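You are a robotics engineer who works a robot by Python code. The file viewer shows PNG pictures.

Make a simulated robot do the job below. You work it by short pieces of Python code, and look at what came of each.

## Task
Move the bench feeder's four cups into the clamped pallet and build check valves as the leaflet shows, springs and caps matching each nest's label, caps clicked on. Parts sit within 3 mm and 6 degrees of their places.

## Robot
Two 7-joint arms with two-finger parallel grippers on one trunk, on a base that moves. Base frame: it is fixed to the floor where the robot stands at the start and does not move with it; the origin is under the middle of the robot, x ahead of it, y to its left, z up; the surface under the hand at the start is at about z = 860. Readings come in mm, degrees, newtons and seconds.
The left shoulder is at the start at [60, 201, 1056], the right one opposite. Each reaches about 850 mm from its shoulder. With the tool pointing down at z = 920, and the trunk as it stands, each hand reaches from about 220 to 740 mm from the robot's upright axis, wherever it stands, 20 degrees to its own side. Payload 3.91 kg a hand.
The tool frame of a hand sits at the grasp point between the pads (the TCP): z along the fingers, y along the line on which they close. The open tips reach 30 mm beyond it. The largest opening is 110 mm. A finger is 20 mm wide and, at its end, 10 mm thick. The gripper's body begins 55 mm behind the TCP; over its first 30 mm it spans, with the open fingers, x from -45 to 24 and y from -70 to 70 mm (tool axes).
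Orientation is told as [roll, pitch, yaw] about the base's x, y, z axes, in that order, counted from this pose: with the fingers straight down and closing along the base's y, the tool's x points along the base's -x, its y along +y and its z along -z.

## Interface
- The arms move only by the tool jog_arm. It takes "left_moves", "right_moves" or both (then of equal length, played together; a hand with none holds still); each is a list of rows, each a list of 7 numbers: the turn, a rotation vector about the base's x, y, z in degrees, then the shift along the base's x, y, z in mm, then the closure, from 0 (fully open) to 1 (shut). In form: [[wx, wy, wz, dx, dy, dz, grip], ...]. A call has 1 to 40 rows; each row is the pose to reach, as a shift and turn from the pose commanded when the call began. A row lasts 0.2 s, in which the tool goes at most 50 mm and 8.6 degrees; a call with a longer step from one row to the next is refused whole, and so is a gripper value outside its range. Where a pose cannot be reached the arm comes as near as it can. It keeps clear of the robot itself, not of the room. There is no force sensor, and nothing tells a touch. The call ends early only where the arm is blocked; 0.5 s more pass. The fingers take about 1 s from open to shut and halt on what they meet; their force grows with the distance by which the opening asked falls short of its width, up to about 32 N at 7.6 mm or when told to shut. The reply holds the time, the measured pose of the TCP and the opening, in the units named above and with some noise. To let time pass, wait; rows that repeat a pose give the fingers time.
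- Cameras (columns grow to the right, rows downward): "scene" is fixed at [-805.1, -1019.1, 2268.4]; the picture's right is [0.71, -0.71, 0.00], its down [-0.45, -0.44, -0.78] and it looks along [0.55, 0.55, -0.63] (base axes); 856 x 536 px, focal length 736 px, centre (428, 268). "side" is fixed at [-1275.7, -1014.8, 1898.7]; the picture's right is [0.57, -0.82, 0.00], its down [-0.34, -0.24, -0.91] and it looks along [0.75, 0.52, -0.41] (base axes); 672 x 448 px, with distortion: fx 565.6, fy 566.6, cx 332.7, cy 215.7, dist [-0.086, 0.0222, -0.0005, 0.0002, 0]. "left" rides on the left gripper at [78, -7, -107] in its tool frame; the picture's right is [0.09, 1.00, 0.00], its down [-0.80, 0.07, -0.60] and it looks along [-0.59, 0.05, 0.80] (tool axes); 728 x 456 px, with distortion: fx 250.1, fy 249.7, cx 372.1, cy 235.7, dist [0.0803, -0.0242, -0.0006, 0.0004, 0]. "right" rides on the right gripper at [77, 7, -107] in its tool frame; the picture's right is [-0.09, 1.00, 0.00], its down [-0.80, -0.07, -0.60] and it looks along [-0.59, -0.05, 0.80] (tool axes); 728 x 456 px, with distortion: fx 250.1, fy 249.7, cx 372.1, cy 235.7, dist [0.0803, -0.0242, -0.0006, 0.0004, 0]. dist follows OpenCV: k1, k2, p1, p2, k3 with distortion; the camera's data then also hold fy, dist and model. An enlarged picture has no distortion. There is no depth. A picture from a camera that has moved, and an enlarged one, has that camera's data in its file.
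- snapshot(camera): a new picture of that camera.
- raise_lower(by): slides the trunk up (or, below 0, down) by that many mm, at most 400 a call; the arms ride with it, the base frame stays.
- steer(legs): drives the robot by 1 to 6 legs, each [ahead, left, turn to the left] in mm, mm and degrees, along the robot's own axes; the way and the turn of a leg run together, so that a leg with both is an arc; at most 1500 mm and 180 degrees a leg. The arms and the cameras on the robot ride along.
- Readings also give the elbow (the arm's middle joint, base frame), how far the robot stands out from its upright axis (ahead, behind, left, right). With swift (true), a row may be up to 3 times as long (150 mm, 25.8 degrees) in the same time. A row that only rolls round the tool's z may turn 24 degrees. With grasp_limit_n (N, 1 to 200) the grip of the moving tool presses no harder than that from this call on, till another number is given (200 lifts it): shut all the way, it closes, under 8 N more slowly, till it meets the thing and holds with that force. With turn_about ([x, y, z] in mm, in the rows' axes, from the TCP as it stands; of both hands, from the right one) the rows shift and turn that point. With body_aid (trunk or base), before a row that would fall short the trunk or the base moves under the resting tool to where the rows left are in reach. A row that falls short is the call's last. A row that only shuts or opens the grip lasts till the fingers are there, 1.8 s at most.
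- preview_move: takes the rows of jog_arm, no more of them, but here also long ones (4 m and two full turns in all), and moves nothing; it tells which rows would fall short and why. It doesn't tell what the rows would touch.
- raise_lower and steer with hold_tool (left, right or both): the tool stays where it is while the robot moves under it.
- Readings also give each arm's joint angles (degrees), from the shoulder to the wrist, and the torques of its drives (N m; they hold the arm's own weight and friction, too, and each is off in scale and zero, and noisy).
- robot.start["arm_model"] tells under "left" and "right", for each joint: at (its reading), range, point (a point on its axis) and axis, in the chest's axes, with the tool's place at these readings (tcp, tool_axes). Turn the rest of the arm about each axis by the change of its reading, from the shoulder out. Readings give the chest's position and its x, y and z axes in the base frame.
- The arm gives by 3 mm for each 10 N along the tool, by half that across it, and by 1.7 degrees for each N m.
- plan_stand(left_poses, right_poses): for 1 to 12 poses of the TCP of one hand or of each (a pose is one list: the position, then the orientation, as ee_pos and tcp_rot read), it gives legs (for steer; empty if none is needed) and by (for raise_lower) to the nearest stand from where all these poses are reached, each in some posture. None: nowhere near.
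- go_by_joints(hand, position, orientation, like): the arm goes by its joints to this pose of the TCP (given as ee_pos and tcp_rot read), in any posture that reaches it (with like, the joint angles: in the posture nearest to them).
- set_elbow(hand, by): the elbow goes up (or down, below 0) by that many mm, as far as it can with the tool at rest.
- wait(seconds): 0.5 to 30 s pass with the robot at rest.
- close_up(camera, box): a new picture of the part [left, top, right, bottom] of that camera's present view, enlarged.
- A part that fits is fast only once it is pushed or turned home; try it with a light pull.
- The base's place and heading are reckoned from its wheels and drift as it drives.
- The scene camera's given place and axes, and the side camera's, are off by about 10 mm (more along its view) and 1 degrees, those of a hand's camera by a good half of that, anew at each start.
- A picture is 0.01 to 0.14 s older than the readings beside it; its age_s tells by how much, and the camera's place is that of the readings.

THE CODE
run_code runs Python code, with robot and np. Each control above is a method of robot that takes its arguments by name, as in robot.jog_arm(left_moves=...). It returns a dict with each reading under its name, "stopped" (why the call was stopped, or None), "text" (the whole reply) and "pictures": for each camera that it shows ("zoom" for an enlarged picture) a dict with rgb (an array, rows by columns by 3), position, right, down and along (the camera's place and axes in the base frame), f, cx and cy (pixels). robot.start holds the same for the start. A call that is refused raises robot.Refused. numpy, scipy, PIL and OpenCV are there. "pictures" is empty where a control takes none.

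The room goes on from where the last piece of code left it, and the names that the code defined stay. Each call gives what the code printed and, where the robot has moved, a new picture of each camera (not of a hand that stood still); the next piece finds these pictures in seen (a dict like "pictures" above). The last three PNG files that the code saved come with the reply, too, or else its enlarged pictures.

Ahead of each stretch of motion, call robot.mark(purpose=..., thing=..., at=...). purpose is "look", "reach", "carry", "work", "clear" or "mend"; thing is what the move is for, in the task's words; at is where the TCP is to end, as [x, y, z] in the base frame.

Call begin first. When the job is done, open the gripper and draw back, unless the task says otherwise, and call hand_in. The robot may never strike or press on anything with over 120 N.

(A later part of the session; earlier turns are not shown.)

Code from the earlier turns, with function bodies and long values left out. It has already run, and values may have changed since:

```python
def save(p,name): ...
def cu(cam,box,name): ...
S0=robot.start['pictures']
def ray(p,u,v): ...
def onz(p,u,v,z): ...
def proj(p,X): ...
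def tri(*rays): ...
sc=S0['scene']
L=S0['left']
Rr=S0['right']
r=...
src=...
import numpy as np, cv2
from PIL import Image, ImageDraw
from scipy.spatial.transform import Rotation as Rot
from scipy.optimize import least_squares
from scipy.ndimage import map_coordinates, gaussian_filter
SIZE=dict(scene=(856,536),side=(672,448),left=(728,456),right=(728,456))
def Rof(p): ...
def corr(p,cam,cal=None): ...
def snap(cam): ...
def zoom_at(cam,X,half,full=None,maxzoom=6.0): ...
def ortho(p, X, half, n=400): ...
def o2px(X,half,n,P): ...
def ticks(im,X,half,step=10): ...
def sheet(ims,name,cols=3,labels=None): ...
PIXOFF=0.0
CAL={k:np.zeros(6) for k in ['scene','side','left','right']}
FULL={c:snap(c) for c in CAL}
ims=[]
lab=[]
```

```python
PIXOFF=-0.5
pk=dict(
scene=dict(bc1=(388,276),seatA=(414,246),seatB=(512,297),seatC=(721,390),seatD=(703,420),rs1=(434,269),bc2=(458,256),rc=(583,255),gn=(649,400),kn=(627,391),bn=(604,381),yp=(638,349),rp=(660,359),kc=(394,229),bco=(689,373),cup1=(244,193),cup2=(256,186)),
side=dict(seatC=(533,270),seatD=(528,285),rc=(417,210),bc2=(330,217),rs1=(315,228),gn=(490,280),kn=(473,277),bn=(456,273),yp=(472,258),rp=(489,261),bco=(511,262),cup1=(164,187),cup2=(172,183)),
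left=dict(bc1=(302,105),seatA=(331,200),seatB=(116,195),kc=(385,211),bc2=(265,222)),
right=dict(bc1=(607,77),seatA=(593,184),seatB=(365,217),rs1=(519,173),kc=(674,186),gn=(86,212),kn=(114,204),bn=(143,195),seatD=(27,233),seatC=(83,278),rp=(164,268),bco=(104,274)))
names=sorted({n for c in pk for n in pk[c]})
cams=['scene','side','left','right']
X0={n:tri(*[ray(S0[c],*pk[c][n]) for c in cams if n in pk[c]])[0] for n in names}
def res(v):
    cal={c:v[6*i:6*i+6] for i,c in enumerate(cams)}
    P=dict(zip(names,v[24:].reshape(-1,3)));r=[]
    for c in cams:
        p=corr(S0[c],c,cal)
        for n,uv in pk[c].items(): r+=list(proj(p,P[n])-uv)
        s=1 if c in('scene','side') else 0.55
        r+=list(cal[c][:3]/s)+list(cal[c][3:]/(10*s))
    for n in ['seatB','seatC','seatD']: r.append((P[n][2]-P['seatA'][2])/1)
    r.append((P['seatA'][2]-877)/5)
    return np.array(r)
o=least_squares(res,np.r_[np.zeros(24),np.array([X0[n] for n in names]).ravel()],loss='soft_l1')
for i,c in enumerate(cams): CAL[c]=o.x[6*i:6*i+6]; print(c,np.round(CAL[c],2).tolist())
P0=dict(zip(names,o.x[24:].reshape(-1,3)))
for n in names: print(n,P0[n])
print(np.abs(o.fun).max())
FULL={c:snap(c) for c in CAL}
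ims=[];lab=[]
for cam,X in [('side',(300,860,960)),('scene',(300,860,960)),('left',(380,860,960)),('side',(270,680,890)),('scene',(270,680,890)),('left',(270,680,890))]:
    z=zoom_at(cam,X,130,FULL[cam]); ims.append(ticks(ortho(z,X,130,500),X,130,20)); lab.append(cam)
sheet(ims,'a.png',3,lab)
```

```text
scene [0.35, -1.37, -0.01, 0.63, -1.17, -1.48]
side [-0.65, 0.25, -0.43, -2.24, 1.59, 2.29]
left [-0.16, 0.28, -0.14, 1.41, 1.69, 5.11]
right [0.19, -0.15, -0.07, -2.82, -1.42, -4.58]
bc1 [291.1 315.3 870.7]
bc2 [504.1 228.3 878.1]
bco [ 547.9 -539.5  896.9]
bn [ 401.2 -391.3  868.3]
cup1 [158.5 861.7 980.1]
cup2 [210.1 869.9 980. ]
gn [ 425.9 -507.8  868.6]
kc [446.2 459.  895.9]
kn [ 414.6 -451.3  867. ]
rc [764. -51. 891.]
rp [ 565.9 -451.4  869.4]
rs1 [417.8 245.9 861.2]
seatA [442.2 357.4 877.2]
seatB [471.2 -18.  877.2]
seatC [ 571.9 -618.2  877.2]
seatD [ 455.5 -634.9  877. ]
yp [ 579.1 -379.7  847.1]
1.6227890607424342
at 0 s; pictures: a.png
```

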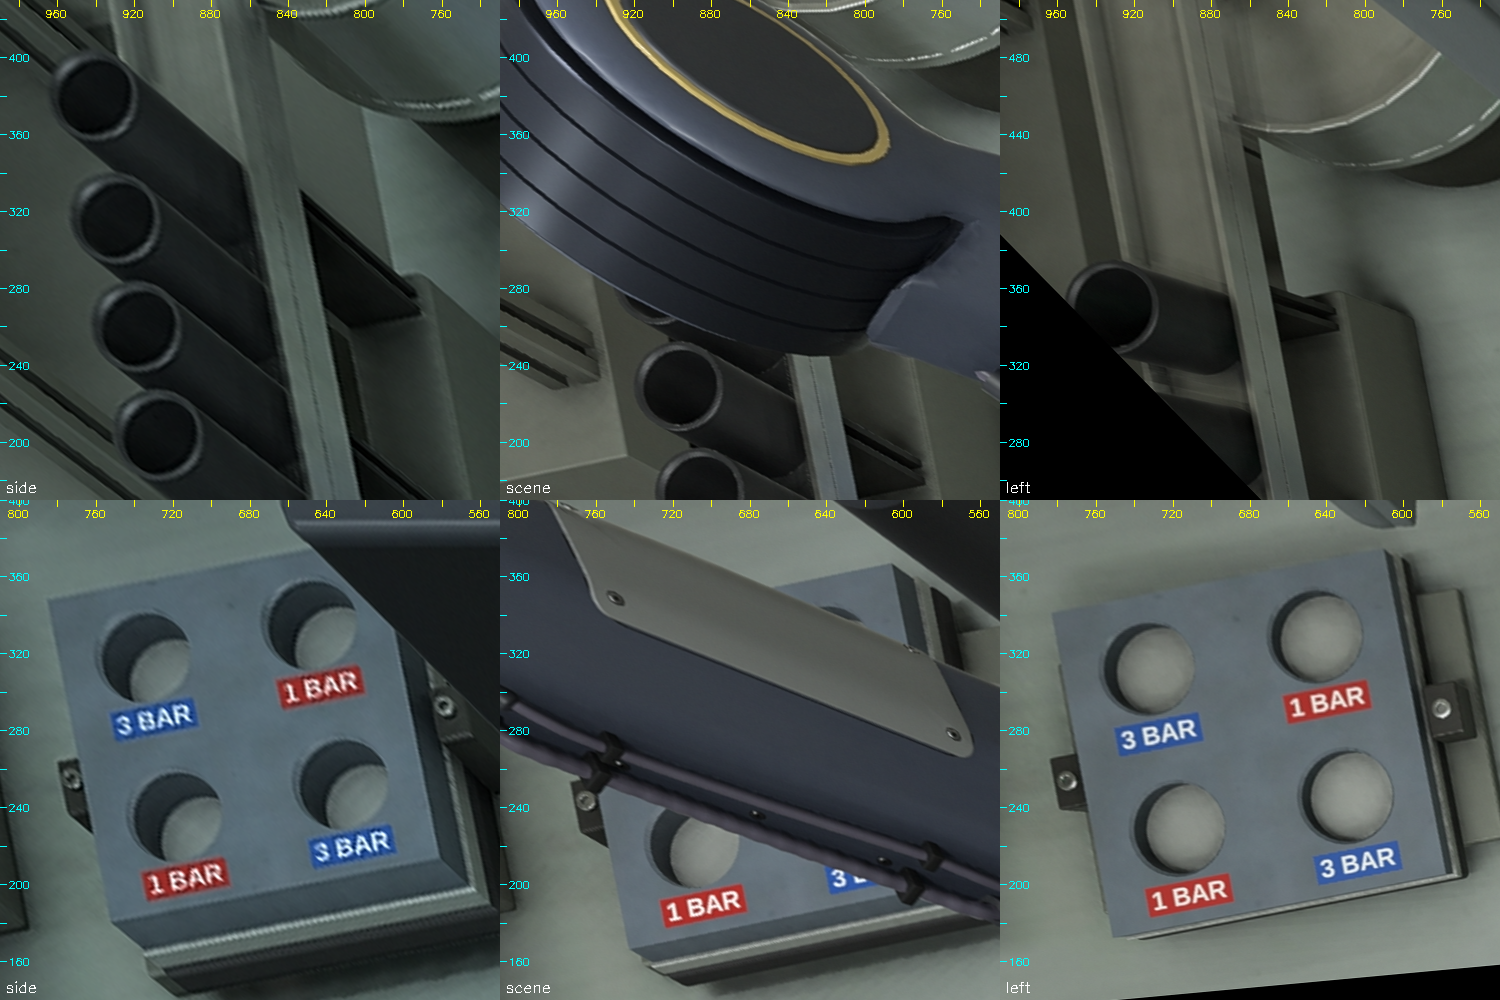

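```python
src2=r'''
def fitc(p,X,r,search=6,pol=0,arc=None,rtol=0.08,res=None,band=None,nang=72,sig=1.5):
    X=np.array(X,float); half=r*(1+rtol)+search+4
    dist=np.linalg.norm(X-p['position']); res=res or max(dist/p['f']*0.7,0.08)
    n=int(2*half/res); res=2*half/n
    im=ortho(p,X,half,n); g=gaussian_filter(np.sqrt(im.astype(float)+8)*10,(sig,sig,0))
    gu=np.gradient(g,axis=1); gv=np.gradient(g,axis=0)
    a=np.radians(np.arange(nang)*360/nang if arc is None else np.concatenate([np.arange(b[0],b[1]+.1,360/nang) for b in (arc if np.ndim(arc)==2 else [arc])]))
    du=-np.sin(a); dv=-np.cos(a)   # angle counted from +x toward +y
    def strength(u,v,du,dv):
        s=np.stack([map_coordinates(gu[...,k],[v,u],order=1)*du+map_coordinates(gv[...,k],[v,u],order=1)*dv for k in range(3)],-1)
        if pol==0: return np.linalg.norm(s,axis=-1)/1.73
        if np.ndim(pol): return np.maximum(-(s@np.array(pol,float)),0)
        return np.maximum(-pol*s.mean(-1),0)
    c0=n/2-0.5; st=max(1.5,search/res/22); off=np.arange(-search/res,search/res+.01,st)
    best=(-1,)
    for rr in np.arange(r*(1-rtol),r*(1+rtol)+1e-6,max(st*res,1e-3))/res if rtol>0 else [r/res]:
        U=c0+off[:,None,None]+rr*du[None,None,:]+0*off[None,:,None]; V=c0+off[None,:,None]+rr*dv[None,None,:]+0*off[:,None,None]
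        s=np.sqrt(strength(U,V,du,dv)).mean(-1); i,j=np.unravel_index(s.argmax(),s.shape)
        if s[i,j]>best[0]: best=(s[i,j],c0+off[i],c0+off[j],rr)
    _,cu_,cv_,rr=best
    for bw in ([4,2.5] if band is None else [band/res,band/res]):
        t=np.arange(-bw,bw+.01,0.2)
        U=cu_+(rr+t[None,:])*du[:,None];V=cv_+(rr+t[None,:])*dv[:,None]
        s=strength(U,V,du[:,None],dv[:,None]); k=s.argmax(1); m=s.max(1)
        ok=(k>0)&(k<len(t)-1)&(m>0.25*np.percentile(m,75))
        eu=U[np.arange(len(a)),k][ok];ev=V[np.arange(len(a)),k][ok]
        f=lambda q:np.r_[np.hypot(eu-q[0],ev-q[1])-q[2],(q[2]-r/res)*(20 if rtol==0 else 0.001)]
        o=least_squares(f,[cu_,cv_,rr],loss='cauchy',f_scale=0.5); cu_,cv_,rr=o.x
    e=o.fun[:-1]; good=np.abs(e)<max(1.0,2.5*np.median(np.abs(e))*1.48); eu=eu[good];ev=ev[good]
    W=np.c_[X[0]-(ev-c0)*res,X[1]-(eu-c0)*res,np.full(len(eu),X[2])]
    cc=(W-p['position'])@Rof(p)
    C=np.array([X[0]-(cv_-c0)*res,X[1]-(cu_-c0)*res,X[2]])
    sc_=360/n; vis=cv2.resize(np.clip(im.astype(float)*min(2.5,200/max(np.percentile(im,97),1)),0,255).astype(np.uint8),(360,360),interpolation=cv2.INTER_CUBIC)
    for u,v in zip(eu,ev): cv2.circle(vis,(int(((u+.5)*sc_-.5)*16),int(((v+.5)*sc_-.5)*16)),16,(255,0,255),-1,cv2.LINE_AA,4)
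    cv2.drawMarker(vis,(int((cu_+.5)*sc_),int((cv_+.5)*sc_)),(0,255,0),0,8)
    return dict(C=C,r=rr*res,rms=float(np.sqrt(np.mean(e[good]**2))*res),n=int(good.sum()),frac=good.sum()/len(a),xy=cc[:,:2]/cc[:,2:],nom=p['nom'],cam=p['cam'],o=np.array(p['position']),vis=vis,res=res)
def with_r(f,r):
    return f['o']+(f['C']-f['o'])*r/f['r']
def at_z(f,z):
    k=(z-f['o'][2])/(f['C'][2]-f['o'][2]); return f['o']+(f['C']-f['o'])*k, f['r']*k
def fs(f): return 'C=%s r=%.2f rms=%.2f n=%d'%(np.round(f['C'],2).tolist(),f['r'],f['rms'],f['n'])
'''
exec(src2)
OBS=[]
def meas(cam,name,X,r,full=None,keep=True,**k):
    z=zoom_at(cam,X,r+k.get('search',6)+4,full or FULL[cam]); f=fitc(z,X,r,**k); f['name']=name; f['stand']=STAND; f['view']=VIEW
    if keep: OBS.append(f)
    return f
STAND=0;VIEW=0
fl=[]
for cam,name,X,r,pol in [
 ('left','seatA',P0['seatA'],18.7,1),('right','seatA',P0['seatA'],18.7,1),('scene','seatA',P0['seatA'],18.7,1),
 ('left','seatB',P0['seatB'],18.7,1),('right','seatB',P0['seatB'],18.7,1),('scene','seatB',P0['seatB'],18.7,1),
 ('side','seatC',P0['seatC'],18.7,1),('right','seatC',P0['seatC'],18.7,1),('scene','seatC',P0['seatC'],18.7,1),
 ('side','seatD',P0['seatD'],18.7,1),('right','seatD',P0['seatD'],18.7,1),('scene','seatD',P0['seatD'],18.7,1),
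 ('left','bc1h',(291,315,877),7,-1),('right','bc1h',(291,317,877),7,-1),('scene','bc1h',(291,315,877),7,-1),
 ('left','nFL',(229,719,890),24,0),('side','nFL',(236,720,890),24,0),
 ('left','nFR',(246,631,890),24,0),('side','nFR',(252,632,890),24,0),
 ('left','nBL',(312,734,890),24,0),('side','nBL',(319,735,890),24,0),
 ('left','nBR',(329,646,890),24,0),('side','nBR',(336,648,890),24,0),
 ]:
    f=meas(cam,name,X,r,pol=pol,search=8 if name[0]!='n' else 3); fl.append(f); print(cam,name,fs(f))
sheet([f['vis'] for f in fl],'a.png',6,[f['cam']+' '+f['name'] for f in fl])
```

```text
left seatA C=[445.23, 358.73, 877.16] r=18.75 rms=0.06 n=66
right seatA C=[442.95, 358.3, 877.16] r=18.69 rms=0.09 n=70
scene seatA C=[437.32, 354.07, 877.16] r=18.67 rms=0.15 n=71
left seatB C=[474.59, -20.11, 877.21] r=18.88 rms=0.12 n=71
right seatB C=[475.63, -17.32, 877.21] r=18.58 rms=0.06 n=70
scene seatB C=[470.32, -19.67, 877.21] r=18.66 rms=0.10 n=68
side seatC C=[571.26, -621.19, 877.25] r=18.80 rms=0.22 n=72
right seatC C=[575.46, -616.7, 877.25] r=18.57 rms=0.13 n=70
scene seatC C=[571.78, -621.81, 877.25] r=18.71 rms=0.10 n=71
side seatD C=[452.59, -636.61, 877.02] r=18.81 rms=0.23 n=72
right seatD C=[458.28, -634.85, 877.02] r=18.62 rms=0.15 n=71
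scene seatD C=[453.67, -637.85, 877.02] r=18.70 rms=0.10 n=71
left bc1h C=[293.76, 313.62, 877.0] r=7.00 rms=0.06 n=70
right bc1h C=[292.58, 315.86, 877.0] r=6.96 rms=0.06 n=72
scene bc1h C=[289.67, 312.62, 877.0] r=6.62 rms=0.10 n=72
left nFL C=[229.25, 716.7, 890.0] r=23.54 rms=0.09 n=67
side nFL C=[234.51, 716.98, 890.0] r=23.42 rms=0.15 n=50
left nFR C=[246.05, 629.5, 890.0] r=23.63 rms=0.06 n=65
side nFR C=[251.31, 630.58, 890.0] r=23.43 rms=0.15 n=50
left nBL C=[312.57, 732.6, 890.0] r=23.52 rms=0.09 n=56
side nBL C=[317.77, 733.67, 890.0] r=23.41 rms=0.17 n=50
left nBR C=[329.38, 645.35, 890.0] r=23.54 rms=0.07 n=62
side nBR C=[334.55, 647.08, 890.0] r=23.43 rms=0.14 n=48
at 0 s; pictures: none, as the robot has not moved
```

View /workdir/runs/start0/a.png

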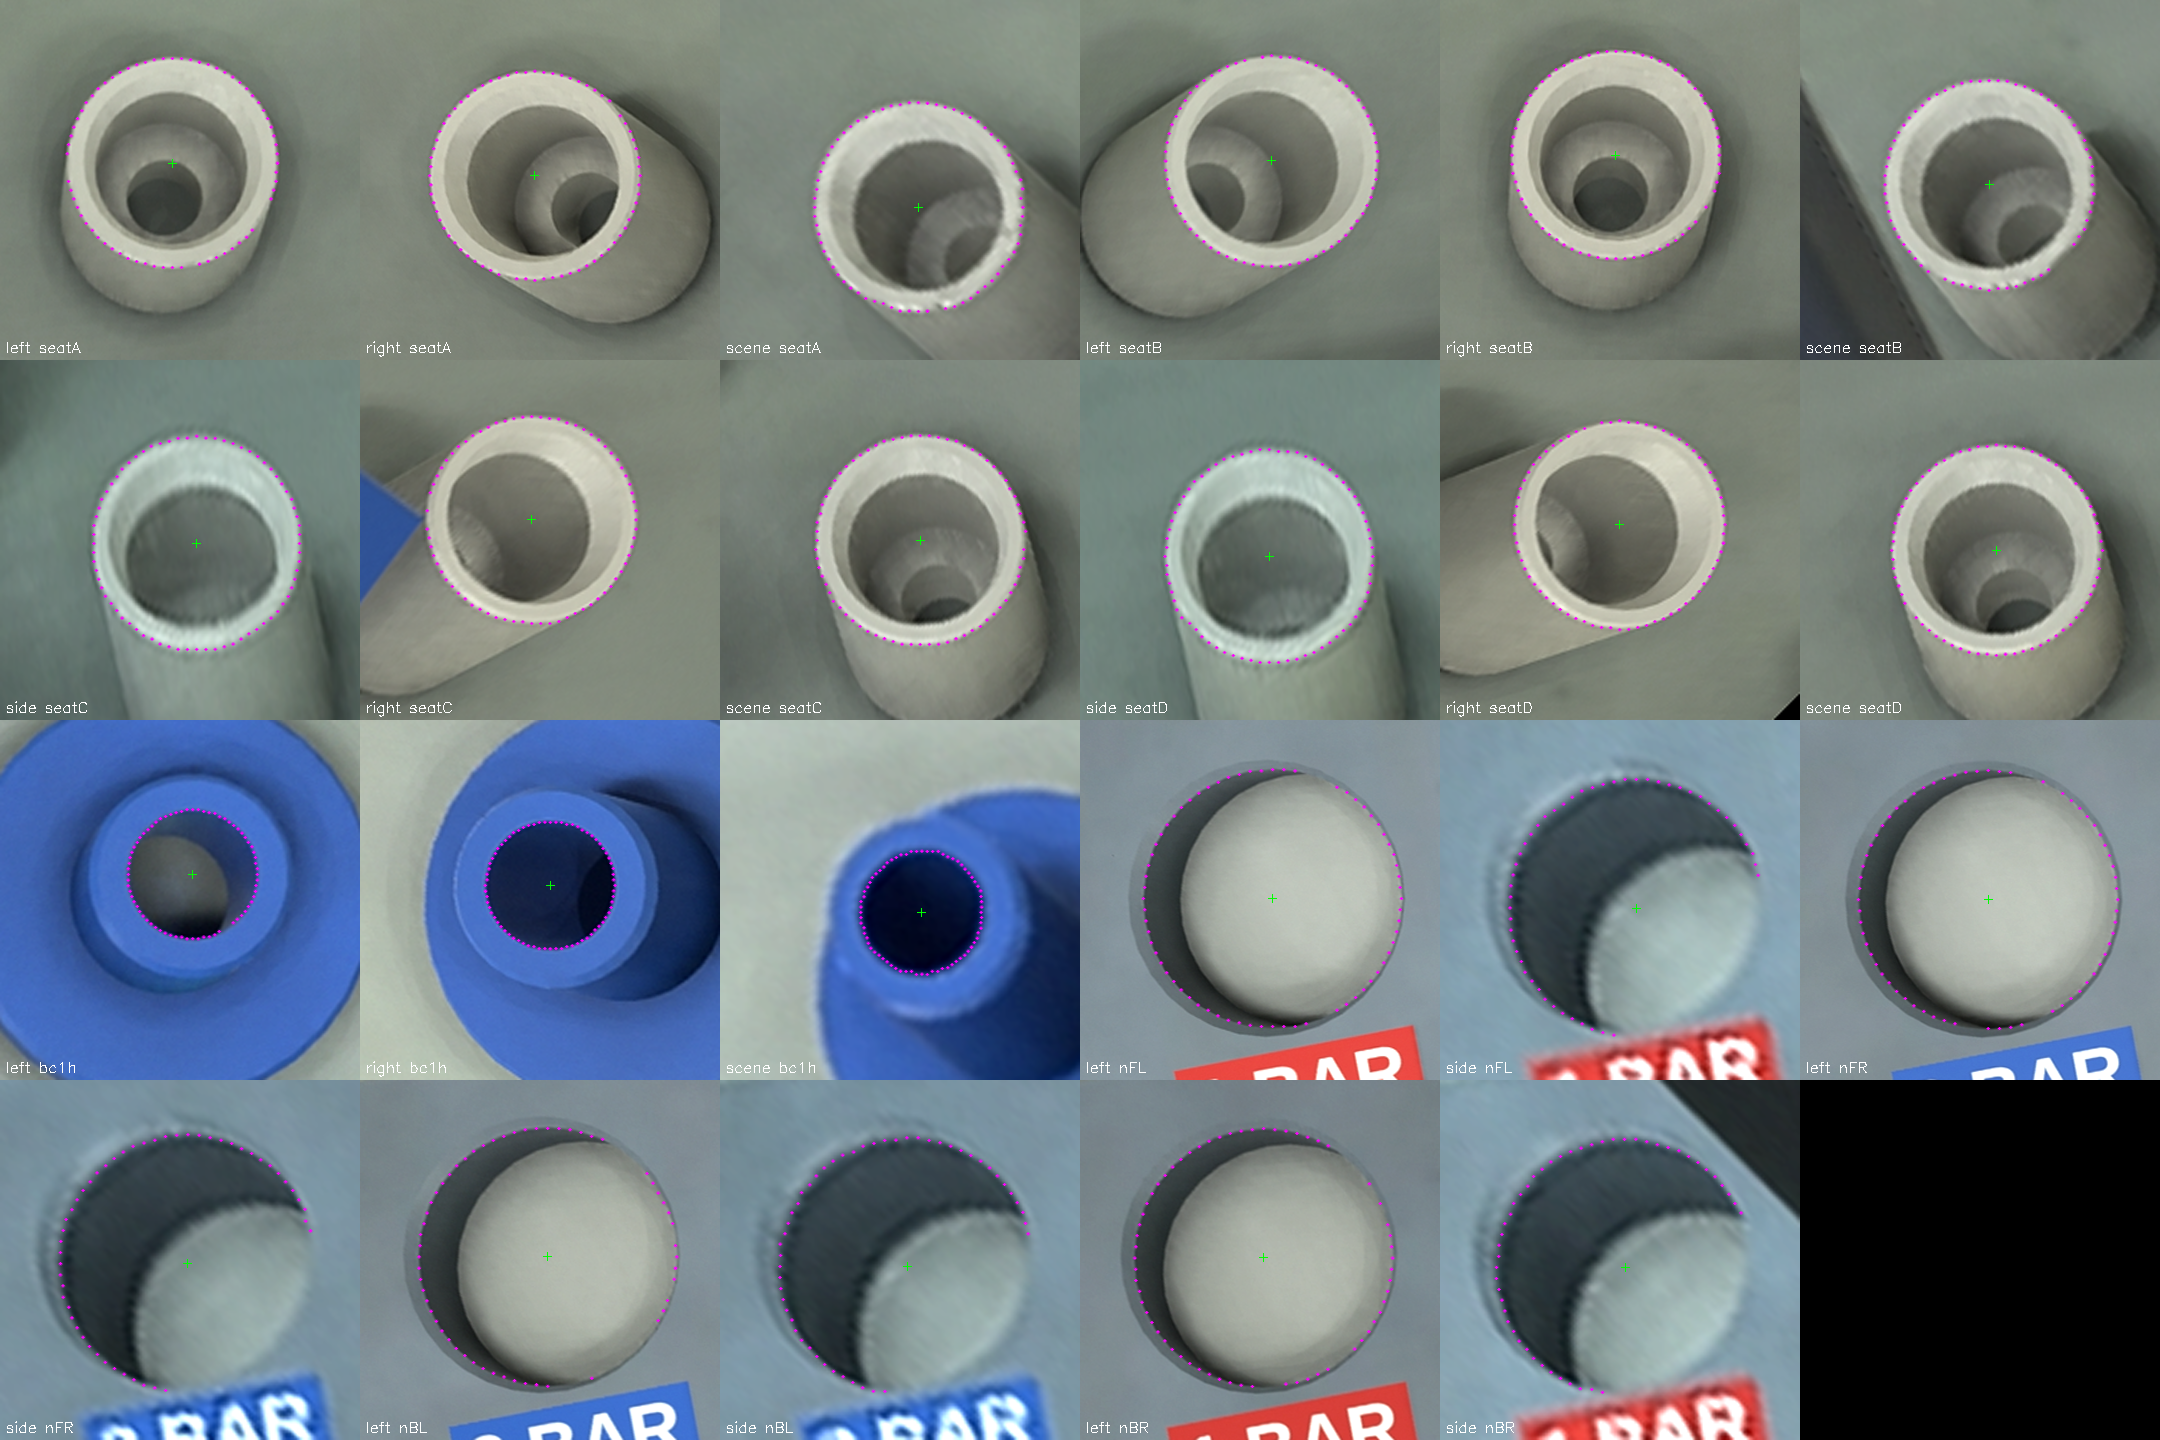

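```python
ims=[]
for cam,box in [('left',[190,150,311,226]),('left',[430,170,551,246]),('right',[210,185,331,261]),('right',[420,165,541,241])]:
    p=corr(robot.close_up(camera=cam,box=box)['pictures']['zoom'],cam)
    im=np.asarray(p['rgb']).astype(np.uint8).copy()
    tcp=np.array(robot.start[cam+'_ee_pos'])
    for sx in(-10,10):
        for sy in (-55,55,-65,65):
            uv=proj(p,tcp+[sx,sy,-30]); cv2.drawMarker(im,(int(uv[0]),int(uv[1])),(255,0,0),0,8)
    ims.append(im)
sheet(ims,'b.png',2)
```

```text
at 0 s; pictures: b.png
```

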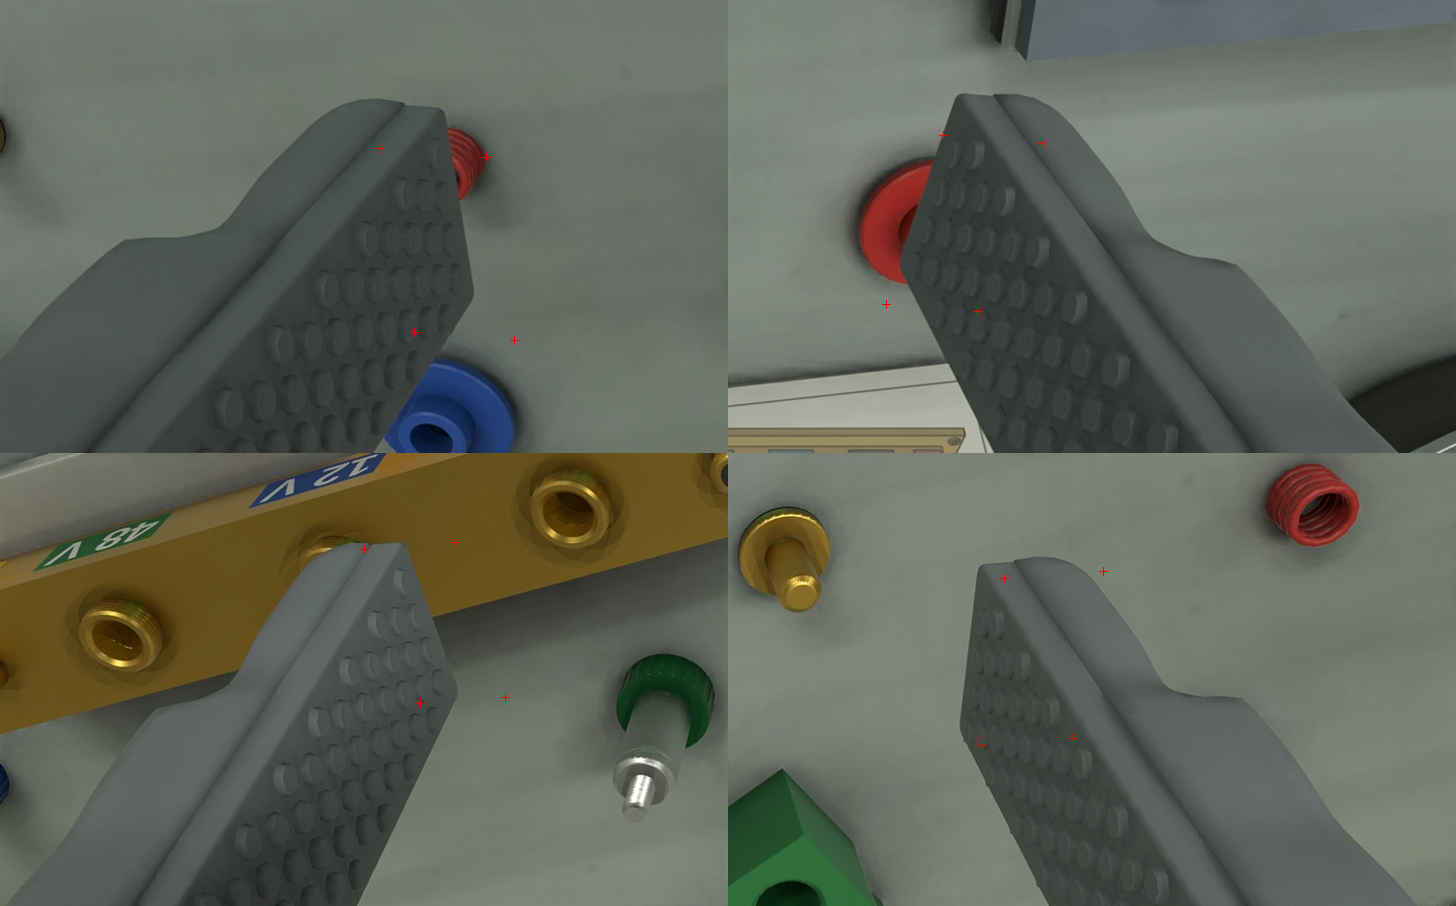

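```python
src3=r'''
R0=np.diag([-1.,1,-1])
def Rtool(rpy): return Rot.from_euler('xyz',rpy,degrees=True).as_matrix()@R0
def rpy_of(R): return Rot.from_matrix(R@R0).as_euler('xyz',degrees=True)
def cam_true(f,cal,stands,views=None):
    o,R=f['nom']; c=cal[f['cam']]
    o=o+R@c[3:]; R=R@Rot.from_rotvec(np.radians(c[:3])).as_matrix()
    if f['cam'] in('left','right'):
        if views is not None:
            w=views[(f['cam'],f['view'])]; o=o+w[3:]; R=Rot.from_rotvec(np.radians(w[:3])).as_matrix()@R
        s=stands[f['stand']]; Rz=Rot.from_euler('z',s[2],degrees=True).as_matrix()
        o=Rz@(o-PIV)+PIV+[s[0],s[1],0]; R=Rz@R
    return o,R
PIV=np.array([300.,400,0])
def ba(obs,tips,verbose=True,ties=(),vs=(0.04,0.25),zpri=()):
    from scipy.sparse import lil_matrix
    cams=['scene','side','left','right']
    names=sorted({f['name'] for f in obs}); st=sorted({f['stand'] for f in obs if f['cam'] in('left','right')}-{0})
    vw=sorted({(f['cam'],f['view']) for f in obs if f['cam'] in('left','right')})
    x0=[np.concatenate([CAL[c] for c in cams]),TIP]+[STANDS.get(s,np.zeros(3)) for s in st]+[np.zeros(6*len(vw))]
    for n in names:
        f=[f for f in obs if f['name']==n][0]; x0.append(FEAT.get(n,np.r_[f['C'],f['r']]))
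    x0=np.concatenate(x0); i_st=27; i_vw=27+3*len(st); i_f=i_vw+6*len(vw)
    def un(v):
        return ({c:v[6*i:6*i+6] for i,c in enumerate(cams)},v[24:27],{0:np.zeros(3),**{s:v[i_st+3*i:i_st+3*i+3] for i,s in enumerate(st)}},
          {k:v[i_vw+6*i:i_vw+6*i+6] for i,k in enumerate(vw)},{n:v[i_f+4*i:i_f+4*i+4] for i,n in enumerate(names)})
    sub=[np.c_[f['xy'][np.linspace(0,len(f['xy'])-1,min(16,len(f['xy']))).astype(int)],np.ones(min(16,len(f['xy'])))] for f in obs]
    def res(v,split=False):
        cal,tip,S,V,F=un(v); r=[]; cache={}
        for f,d in zip(obs,sub):
            key=(f['cam'],f['view'],f['stand'])
            if key not in cache: cache[key]=cam_true(f,cal,S,V)
            o,R=cache[key]; q=F[f['name']]; D=d@R.T; W=o+D*((q[2]-o[2])/D[:,2:])
            e=np.hypot(W[:,0]-q[0],W[:,1]-q[1])-q[3]
            if f['cam'] in('scene','side'): e=e-0.8*e.mean()
            r.append(e/(0.35 if f['cam'] in('scene','side') else 0.12+0.0004*np.linalg.norm(o-q[:3])))
        if split: return r
        for t in tips:
            c=cal[t['cam']]; o,R=t['mount']; o=o+R@c[3:]; R=R@Rot.from_rotvec(np.radians(c[:3])).as_matrix()
            X=np.array([t['sx']*tip[0],t['sy']*(t['open']/2+tip[1]),tip[2]]); cc=(X-o)@R
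            r.append((cc[:2]/cc[2]-t['xy'])*cc[2]/0.3)
        r.append((tip-[10,0,30])/[0.7,0.5,1.0])
        for c in cams:
            s=1 if c in('scene','side') else 0.55
            r.append(cal[c][:3]/s*1.4); r.append(cal[c][3:]/(10*s)*1.4)
        for k in vw: r.append(V[k]/np.repeat(vs,3))
        for grp in ties:
            g=[n for n in grp if n in F]
            for n in g[1:]: r.append((F[n][2:]-F[g[0]][2:])/[0.1,0.03])
        for s in st: r.append(S[s]/[50,50,3])
        return np.concatenate(r)
    o=least_squares(res,x0,loss='soft_l1',f_scale=1.5,x_scale=1.0,max_nfev=40)
    cal,tip,S,V,F=un(o.x)
    sd=np.sqrt(np.diag(np.linalg.pinv(o.jac.T@o.jac)))
    if verbose:
        for i,c in enumerate(cams): print(c,np.round(cal[c],2).tolist(),'sd',np.round(sd[6*i:6*i+6],2).tolist())
        print('tip',np.round(tip,2).tolist(),'stands',{s:np.round(S[s],2).tolist() for s in st})
        for i,n in enumerate(names): print(' ',n,np.round(F[n],2).tolist(),'sd',np.round(sd[i_f+4*i:i_f+4*i+3],1).tolist())
        print('views',{k:np.round(V[k],2).tolist() for k in vw})
        print('bad',[(f['cam'],f['name'],f['view'],round(float(np.sqrt(np.mean(e**2))),1)) for f,e in zip(obs,res(o.x,True)) if np.sqrt(np.mean(e**2))>1.3])
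    return cal,tip,S,F
def accept(sol):
    global TIP
    CAL.update({k:v.copy() for k,v in sol[0].items()}); TIP=sol[1].copy(); STANDS.update(sol[2]); FEAT.update(sol[3])
'''
exec(src3)
TIP=np.array([10,0,30.]);STANDS={0:np.zeros(3)};FEAT={}
MOUNT={}
for c in ('left','right'):
    Rt=Rtool(robot.start[c+'_tcp_rot']); o=Rt.T@(S0[c]['position']-np.array(robot.start[c+'_ee_pos'])); R=Rt.T@Rof(S0[c]); MOUNT[c]=(o,R); print(c,np.round(o,2).tolist(),np.round(R.T,4).tolist())
TIPS=[]
for cam,box,sy,pts in [('left',[190,150,311,226],-1,[(443,108),(474,295)]),('left',[430,170,551,246],1,[(230,93),(171,264)]),('right',[210,185,331,261],-1,[(404,90),(458,239)]),('right',[420,165,541,241],1,[(251,111),(231,279)])]:
    p=robot.close_up(camera=cam,box=box)['pictures']['zoom']
    for sx,(u,v) in zip((1,-1),pts):
        TIPS.append(dict(cam=cam,mount=MOUNT[cam],sx=sx,sy=sy,open=110.,xy=np.array([(u+.5-p['cx'])/p['f'],(v+.5-p['cy'])/p['f']])))
TIES=[['seatA','seatB','seatC','seatD'],['nFL','nFR','nBL','nBR']]
sol=ba(OBS,TIPS,ties=TIES); accept(sol)
p=cu('scene',[270,270,560,536],'a.png')
p=cu('side',[190,220,480,448],'b.png')
```

```text
left [77.39, -6.99, -107.35] [[0.0868, 0.9962, -0.0007], [-0.8008, 0.0694, -0.595], [-0.5927, 0.0522, 0.8038]]
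right [77.19, 7.9, -109.17] [[-0.0869, 0.9962, -0.0002], [-0.8008, -0.07, -0.5949], [-0.5926, -0.0515, 0.8038]]
scene [0.5, -1.16, 0.38, -2.49, -0.48, -3.04] sd [0.07, 0.09, 0.07, 3.4, 2.84, 2.88]
side [-0.82, 0.18, -0.29, 1.98, -4.19, -2.38] sd [0.06, 0.09, 0.05, 3.49, 2.55, 2.97]
left [-0.19, 0.54, -0.09, 1.71, 4.8, 11.94] sd [0.12, 0.08, 0.07, 0.27, 0.69, 1.44]
right [-0.13, -0.57, 0.39, 2.27, -1.94, -0.67] sd [0.09, 0.07, 0.07, 0.25, 0.64, 1.5]
tip [9.58, 0.14, 29.96] stands {}
  bc1h [299.83, 317.2, 876.43, 6.91] sd [0.8, 0.3, 1.7]
  nBL [317.98, 733.66, 889.87, 23.45] sd [1.2, 1.0, 1.8]
  nBR [334.75, 646.73, 889.84, 23.45] sd [1.1, 0.8, 1.8]
  nFL [235.13, 717.58, 889.83, 23.45] sd [1.1, 0.9, 1.8]
  nFR [251.88, 630.8, 889.79, 23.46] sd [1.0, 0.7, 1.8]
  seatA [452.2, 361.76, 872.62, 18.79] sd [1.0, 0.4, 1.7]
  seatB [481.36, -16.03, 872.62, 18.79] sd [1.0, 0.5, 1.7]
  seatC [576.7, -623.16, 872.56, 18.8] sd [1.5, 1.3, 1.7]
  seatD [457.61, -638.53, 872.67, 18.8] sd [1.4, 1.3, 1.7]
views {('left', 0): [0.0, 0.0, -0.0, -0.02, -0.03, -0.04], ('right', 0): [0.0, -0.0, -0.0, 0.02, 0.03, 0.03]}
bad []
at 0 s; pictures: a.png, b.png
```

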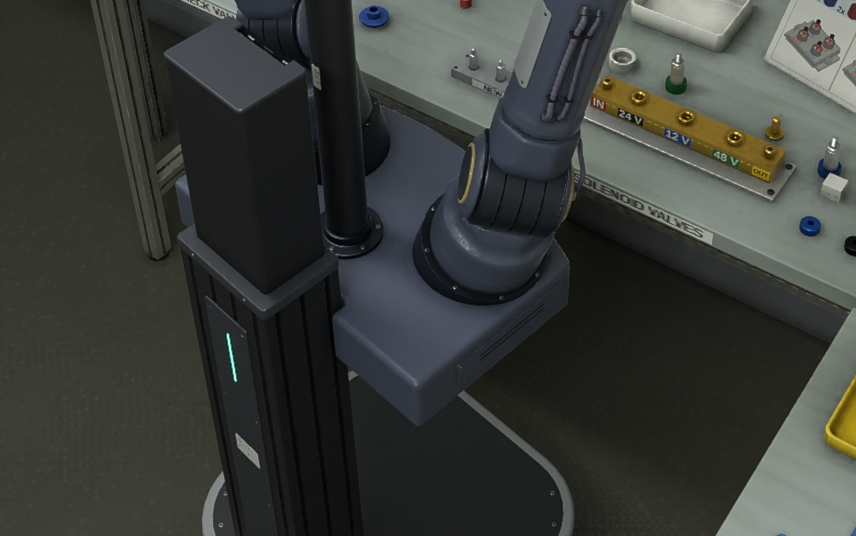

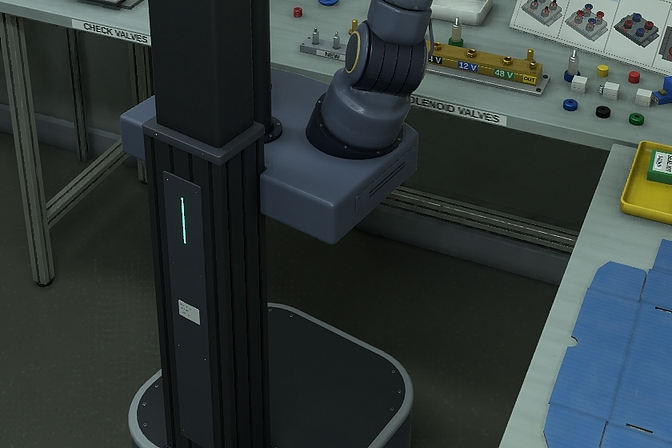

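```python
for c,s in (('left',-1),('right',1)):
    MOUNT[c]=(np.array([77.5,6.8*s,-107.3]),MOUNT[c][1])
for t in TIPS: t['mount']=MOUNT[t['cam']]
sol=ba(OBS,TIPS,ties=TIES,verbose=False); accept(sol); print({k:np.round(v,2).tolist() for k,v in CAL.items()})
FULL={c:snap(c) for c in CAL}
def cz(cam,box): return corr(robot.close_up(camera=cam,box=box)['pictures']['zoom'],cam)
a=cz('scene',[270,270,560,536]); b=cz('side',[190,220,480,448])
print('rear corner top',tri(ray(a,415,378),ray(b,333,207)))
print('rear corner bot',tri(ray(a,420,424),ray(b,333,244)))
print('front corner top',tri(ray(a,568,262),ray(b,417,133)))
zt=tri(ray(a,415,378),ray(b,333,207))[0][2]
for uv in [(470,137),(430,118),(385,106),(556,238)]: print('plate',onz(a,*uv,zt))
for uv in [(465,392),(545,460),(570,500),(205,510)]: print('base',onz(a,*uv,250))
TH=np.radians(10.8)
def UV(X): X=np.array(X,float); return np.array([X[0]*np.cos(TH)+X[1]*np.sin(TH),-X[0]*np.sin(TH)+X[1]*np.cos(TH),*X[2:]])
def XY(U): U=np.array(U,float); return np.array([U[0]*np.cos(TH)-U[1]*np.sin(TH),U[0]*np.sin(TH)+U[1]*np.cos(TH),*U[2:]])
for n,(u,v) in dict(e1=(221,232),e2=(625,423),t2=(560,536),back=(845,328),back2=(560,232)).items(): X=onz(FULL['scene'],u,v,856); print(n,X,UV(X))
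ims=[];lab=[]
for cam,X in [('side',(240,875,980)),('scene',(240,875,980)),('left',(300,875,980))]:
    z=zoom_at(cam,X,120,FULL[cam]); im=ortho(z,X,120,500); im=np.clip(im*1.8,0,255).astype(np.uint8); ims.append(ticks(im,X,120,10)); lab.append(cam)
sheet(ims,'a.png',3,lab)
z=cz('side',[148,160,228,213]); Image.fromarray(np.clip(cv2.resize(z['rgb'],None,fx=1.6,fy=1.6,interpolation=cv2.INTER_CUBIC)*1.8,0,255).astype(np.uint8)).save('b.png')
```

```text
{'scene': [0.49, -1.14, 0.39, -3.61, -2.97, 1.37], 'side': [-0.82, 0.19, -0.32, 1.38, -5.48, 4.0], 'left': [-0.33, 0.47, -0.09, 1.73, 4.55, 11.95], 'right': [-0.11, -0.58, 0.39, 3.42, -0.7, -1.47]}
rear corner top (array([-111.4, -213.4,  870.8]), [3.928593294950373, 3.92859329495037])
rear corner bot (array([-121. , -224.6,  808. ]), [0.25032033111811053, 0.25032033111824403])
front corner top (array([ 133.1, -224. ,  882.6]), [0.5157053679802708, 0.5157053679803083])
plate [213.2  26.7 870.8]
plate [201.2  92.6 870.8]
plate [174.2 154.9 870.8]
plate [ 159.9 -179.5  870.8]
base [234.8  69.8 250. ]
base [ 232.5 -110.5  250. ]
base [ 207.5 -185.7  250. ]
base [-198.6  198.3  250. ]
e1 [ 82.  905.6 856. ] [250.3 874.1 856. ]
e2 [ 335.7 -500.   856. ] [ 236.1 -554.1  856. ]
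t2 [ -17.3 -574.3  856. ] [-124.6 -560.9  856. ]
back [1043.2 -741.4  856. ] [ 885.7 -923.8  856. ]
back2 [861.5 100.1 856. ] [865.  -63.1 856. ]
at 0 s; pictures: a.png, b.png
```

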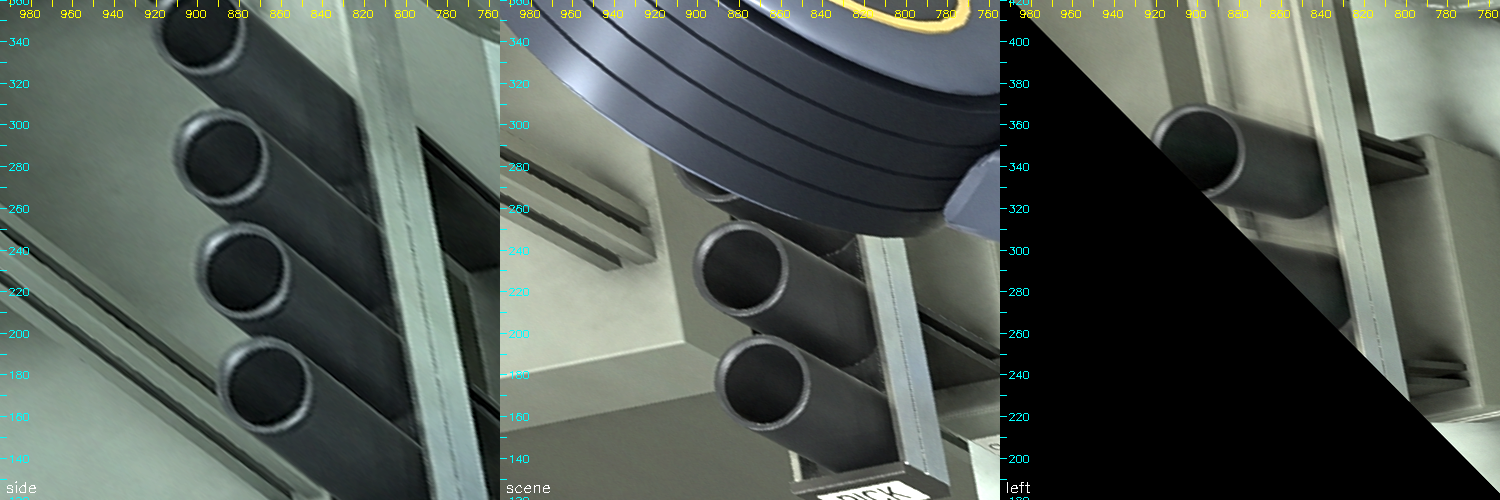

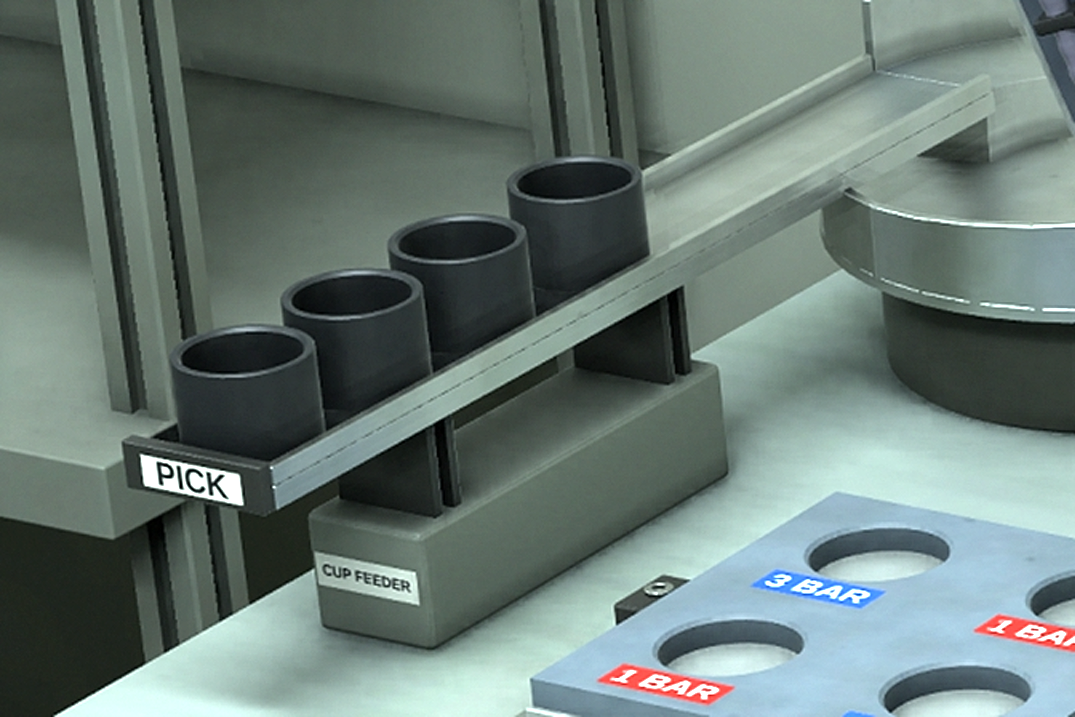

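```python
a=cz('scene',[170,50,400,250]); b=cz('side',[110,90,280,230])
save(a,'a.png'); save(b,'b.png')
fl=[]
for cam,name,X in [('side','cup1',(175,866,980)),('side','cup2',(230,877,980)),('side','cup3',(284,888,980)),('side','cup4',(346,898,980)),('scene','cup1',(176,868,980)),('scene','cup2',(231,879,980)),('left','cup4',(348,898,980))]:
    f=meas(cam,name,X,19.3,pol=-1,search=3,keep=False); fl.append(f); print(cam,name,fs(f))
sheet([f['vis'] for f in fl],'c.png',4,[f['cam']+' '+f['name'] for f in fl])
def rayf(f): d=f['C']-f['o']; return f['o'],d/np.linalg.norm(d)
for i,j in((0,4),(1,5),(3,6)):
    X,e=tri(rayf(fl[i]),rayf(fl[j])); print(X,UV(X),e)
```

```text
side cup1 C=[174.89, 867.22, 980.0] r=18.61 rms=0.44 n=72
side cup2 C=[229.51, 877.62, 980.0] r=18.47 rms=0.54 n=72
side cup3 C=[284.33, 888.28, 980.0] r=18.50 rms=0.53 n=72
side cup4 C=[346.47, 899.04, 980.0] r=18.45 rms=0.50 n=69
scene cup1 C=[175.82, 868.13, 980.0] r=19.05 rms=0.20 n=71
scene cup2 C=[230.78, 878.64, 980.0] r=19.01 rms=0.23 n=72
left cup4 C=[347.91, 899.27, 980.0] r=18.99 rms=0.11 n=42
[176.7 869.6 978.9] [336.5 821.1 978.9] [0.07832161289401565, 0.0783216128944596]
[232.  880.8 978.5] [392.9 821.7 978.5] [0.03818405989177739, 0.038184059891890054]
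[348.4 901.3 978.8] [511.1 820.  978.8] [0.09516493857572728, 0.09516493857575968]
at 0 s; pictures: a.png, b.png, c.png
```

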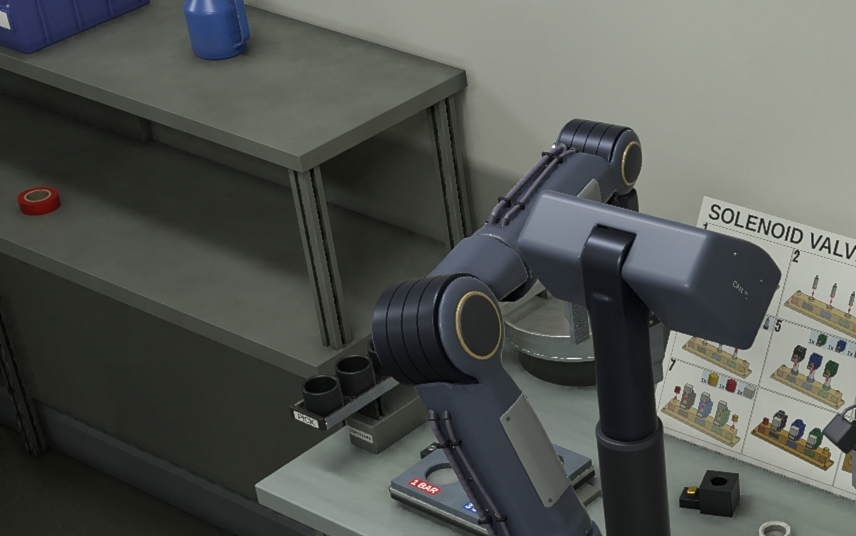

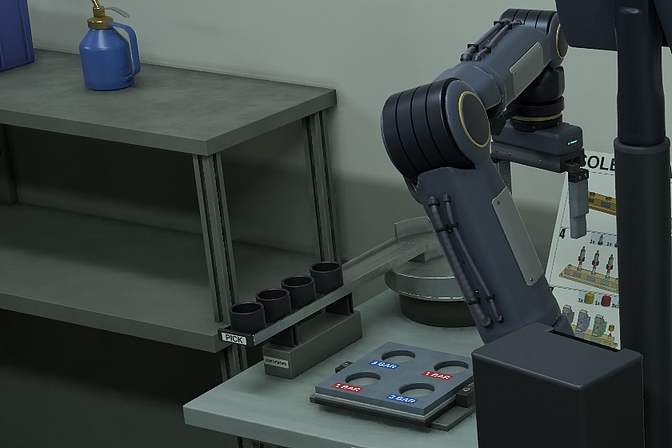

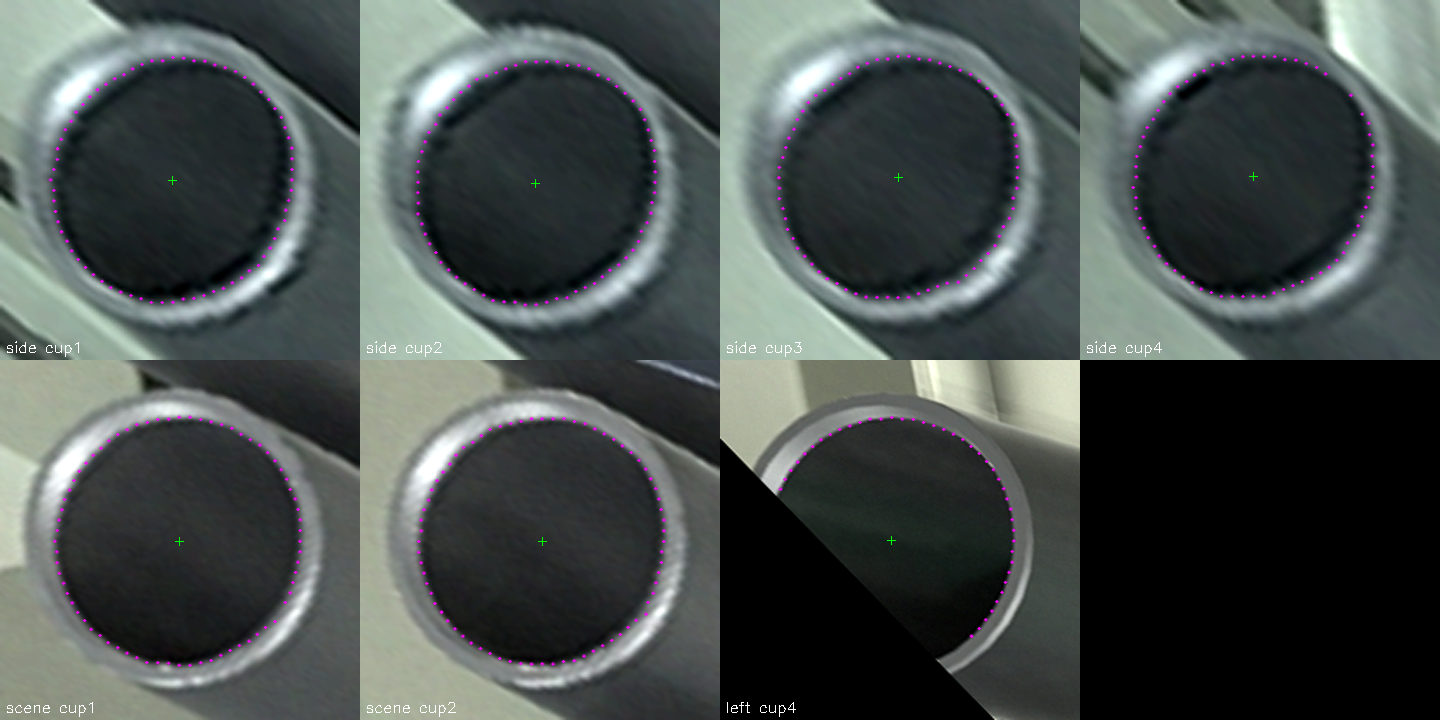

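```python
print('shelf top',UV(tri(ray(a,302,157),ray(b,207,140))[0]))
print('shelf top back',UV(tri(ray(a,465,71),ray(b,335,90))[0]))
sc=FULL['scene'];sd_=FULL['side']
for n,s1,s2 in [('L2 top left',(626,205),(447,163)),('L2 top right',(768,271),(549,187)),('L2 bot left',(582,300),(425,233)),('L2 bot right',(713,376),(524,264))]:
    X,e=tri(ray(sc,*s1),ray(sd_,*s2)); print(n,UV(X),np.round(e,1))
print('L1 bot right',UV(onz(sc,473,247,856)),'L1 bot left',UV(onz(FULL['left'],481,242,856)),UV(onz(FULL['left'],278,251,856)))
print('L1 top',UV(onz(sc,388,124,1110)),UV(onz(sc,498,155,1110)))
print('tray',[UV(onz(sc,*q,885)) for q in [(533,251),(576,266),(558,288),(516,270)]])
for n in FEAT: print(n,UV(FEAT[n][:3]))
print('red cap1',UV(onz(FULL['left'],462,208,864)))
print(robot.plan_stand(left_poses=[[*XY([336,821,990]),0,0,10.8],[*XY([443,573,920]),0,0,10.8]],right_poses=[[*XY([443,662,930]),0,0,50],[*XY([462,-106,890]),0,0,0]])['text'])
```

```text
shelf top [ 569.5 1060.4 1121.5]
shelf top back [ 888.6 1066.8 1119. ]
L2 top left [ 725.2 -306.8 1128.3] [1.1 1.1]
L2 top right [ 646.5 -711.7 1123.8] [0.2 0.2]
L2 bot left [ 575.1 -276.1  873.6] [1. 1.]
L2 bot right [ 498.  -679.2  865.1] [2.6 2.6]
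L1 bot right [639.  131.4 856. ] L1 bot left [654.9 572.4 856. ] [636.1 122.  856. ]
L1 top [ 778.4  561.6 1110. ] [ 799.3  145.2 1110. ]
tray [array([690.4, -55.1, 885. ]), array([ 695.1, -199. ,  885. ]), array([ 572.4, -200.8,  885. ]), array([578.7, -57.7, 885. ])]
bc1h [354.4 255.5 878.6]
nBL [450.3 659.8 890.9]
nBR [450.5 571.6 890.9]
nFL [366.1 659.5 890.9]
nFR [366.3 571.4 890.8]
seatA [511.8 270.5 874.9]
seatB [ 469.8 -105.   874.9]
seatC [ 449.6 -717.7  874.9]
seatD [ 330.  -710.5  875. ]
red cap1 [558.2 518.6 864. ]
legs: [[0.0, 450.0, 0.0], [0.0, 0.0, 15.0]]
by: -100.0
at 0 s; pictures: scene, side
```

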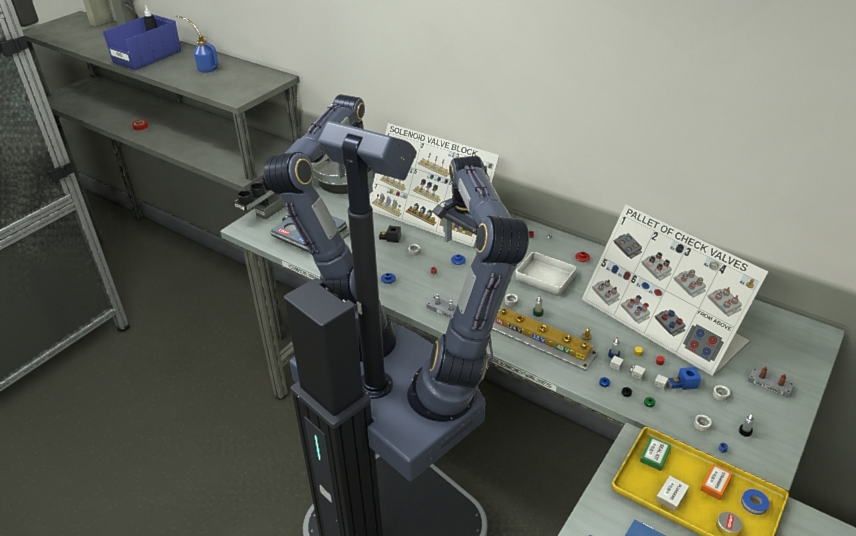

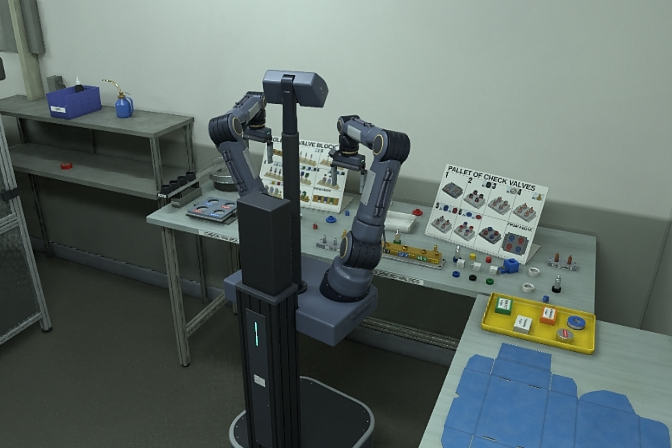

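```python
LOG=[]
def show(r):
    global ST,VIEW
    ST=r; VIEW+=1; LOG.append({k:v for k,v in r.items() if k!='pictures'})
    print('t=%.1f stopped=%s'%(r['clock'],r['stopped']),'base',r['robot x, y, heading'],'chestz',r['chest position'][2])
    for h in('left','right'): print(' ',h,r[h+'_ee_pos'],r[h+'_tcp_rot'],'open',r[h+'_opening'],'q',r[h+'_joint angles'])
robot.mark(purpose='reach',thing='first cup at the feeder',at=[177,870,989])
r=robot.steer(legs=[[-22,60,11],[0,370,0]]); show(r); print(r['text'])
STAND=1
```

```text
t=3.1 stopped=None base [-95.5, 424.9, 11.2] chestz 1056.0
  left [99.4, 886.4, 1193.4] [0.0, 0.1, 11.1] open 110.2 q [19.6, -11.7, -0.8, 89.9, -19.0, 94.4, -23.1]
  right [202.7, 495.1, 1158.9] [0.0, 0.1, 11.0] open 110.0 q [-42.1, 17.4, 11.1, 92.8, -15.1, 86.7, 56.3]
clock: 3.1
left_ee_pos: [99.4, 886.4, 1193.4]
left_tcp_rot: [0.0, 0.1, 11.1]
left_opening: 110.2
left_joint angles: [19.6, -11.7, -0.8, 89.9, -19.0, 94.4, -23.1]
left_joint torques: [0.1, -4.42, 1.96, -6.14, 0.09, -0.05, -0.01]
left_elbow: [-159.6, 713.5, 1375.8]
right_ee_pos: [202.7, 495.1, 1158.9]
right_tcp_rot: [0.0, 0.1, 11.0]
right_opening: 110.0
right_joint angles: [-42.1, 17.4, 11.1, 92.8, -15.1, 86.7, 56.3]
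right_joint torques: [-2.74, -7.48, 1.48, -6.56, 0.0, 0.02, -0.02]
right_elbow: [82.9, 209.7, 1383.4]
trunk travel left (down, up): [-500.0, 90.0]
robot x, y, heading: [-95.5, 424.9, 11.2]
stands out: [361.0, 287.0, 485.0, 318.0]
chest position: [-97.3, 425.7, 1056.0]
chest axes: [[0.9815, 0.1915, -0.0008], [-0.1915, 0.9815, 0.0], [0.0008, 0.0002, 1.0]]
at 3 s; pictures: scene, right, left, side
```

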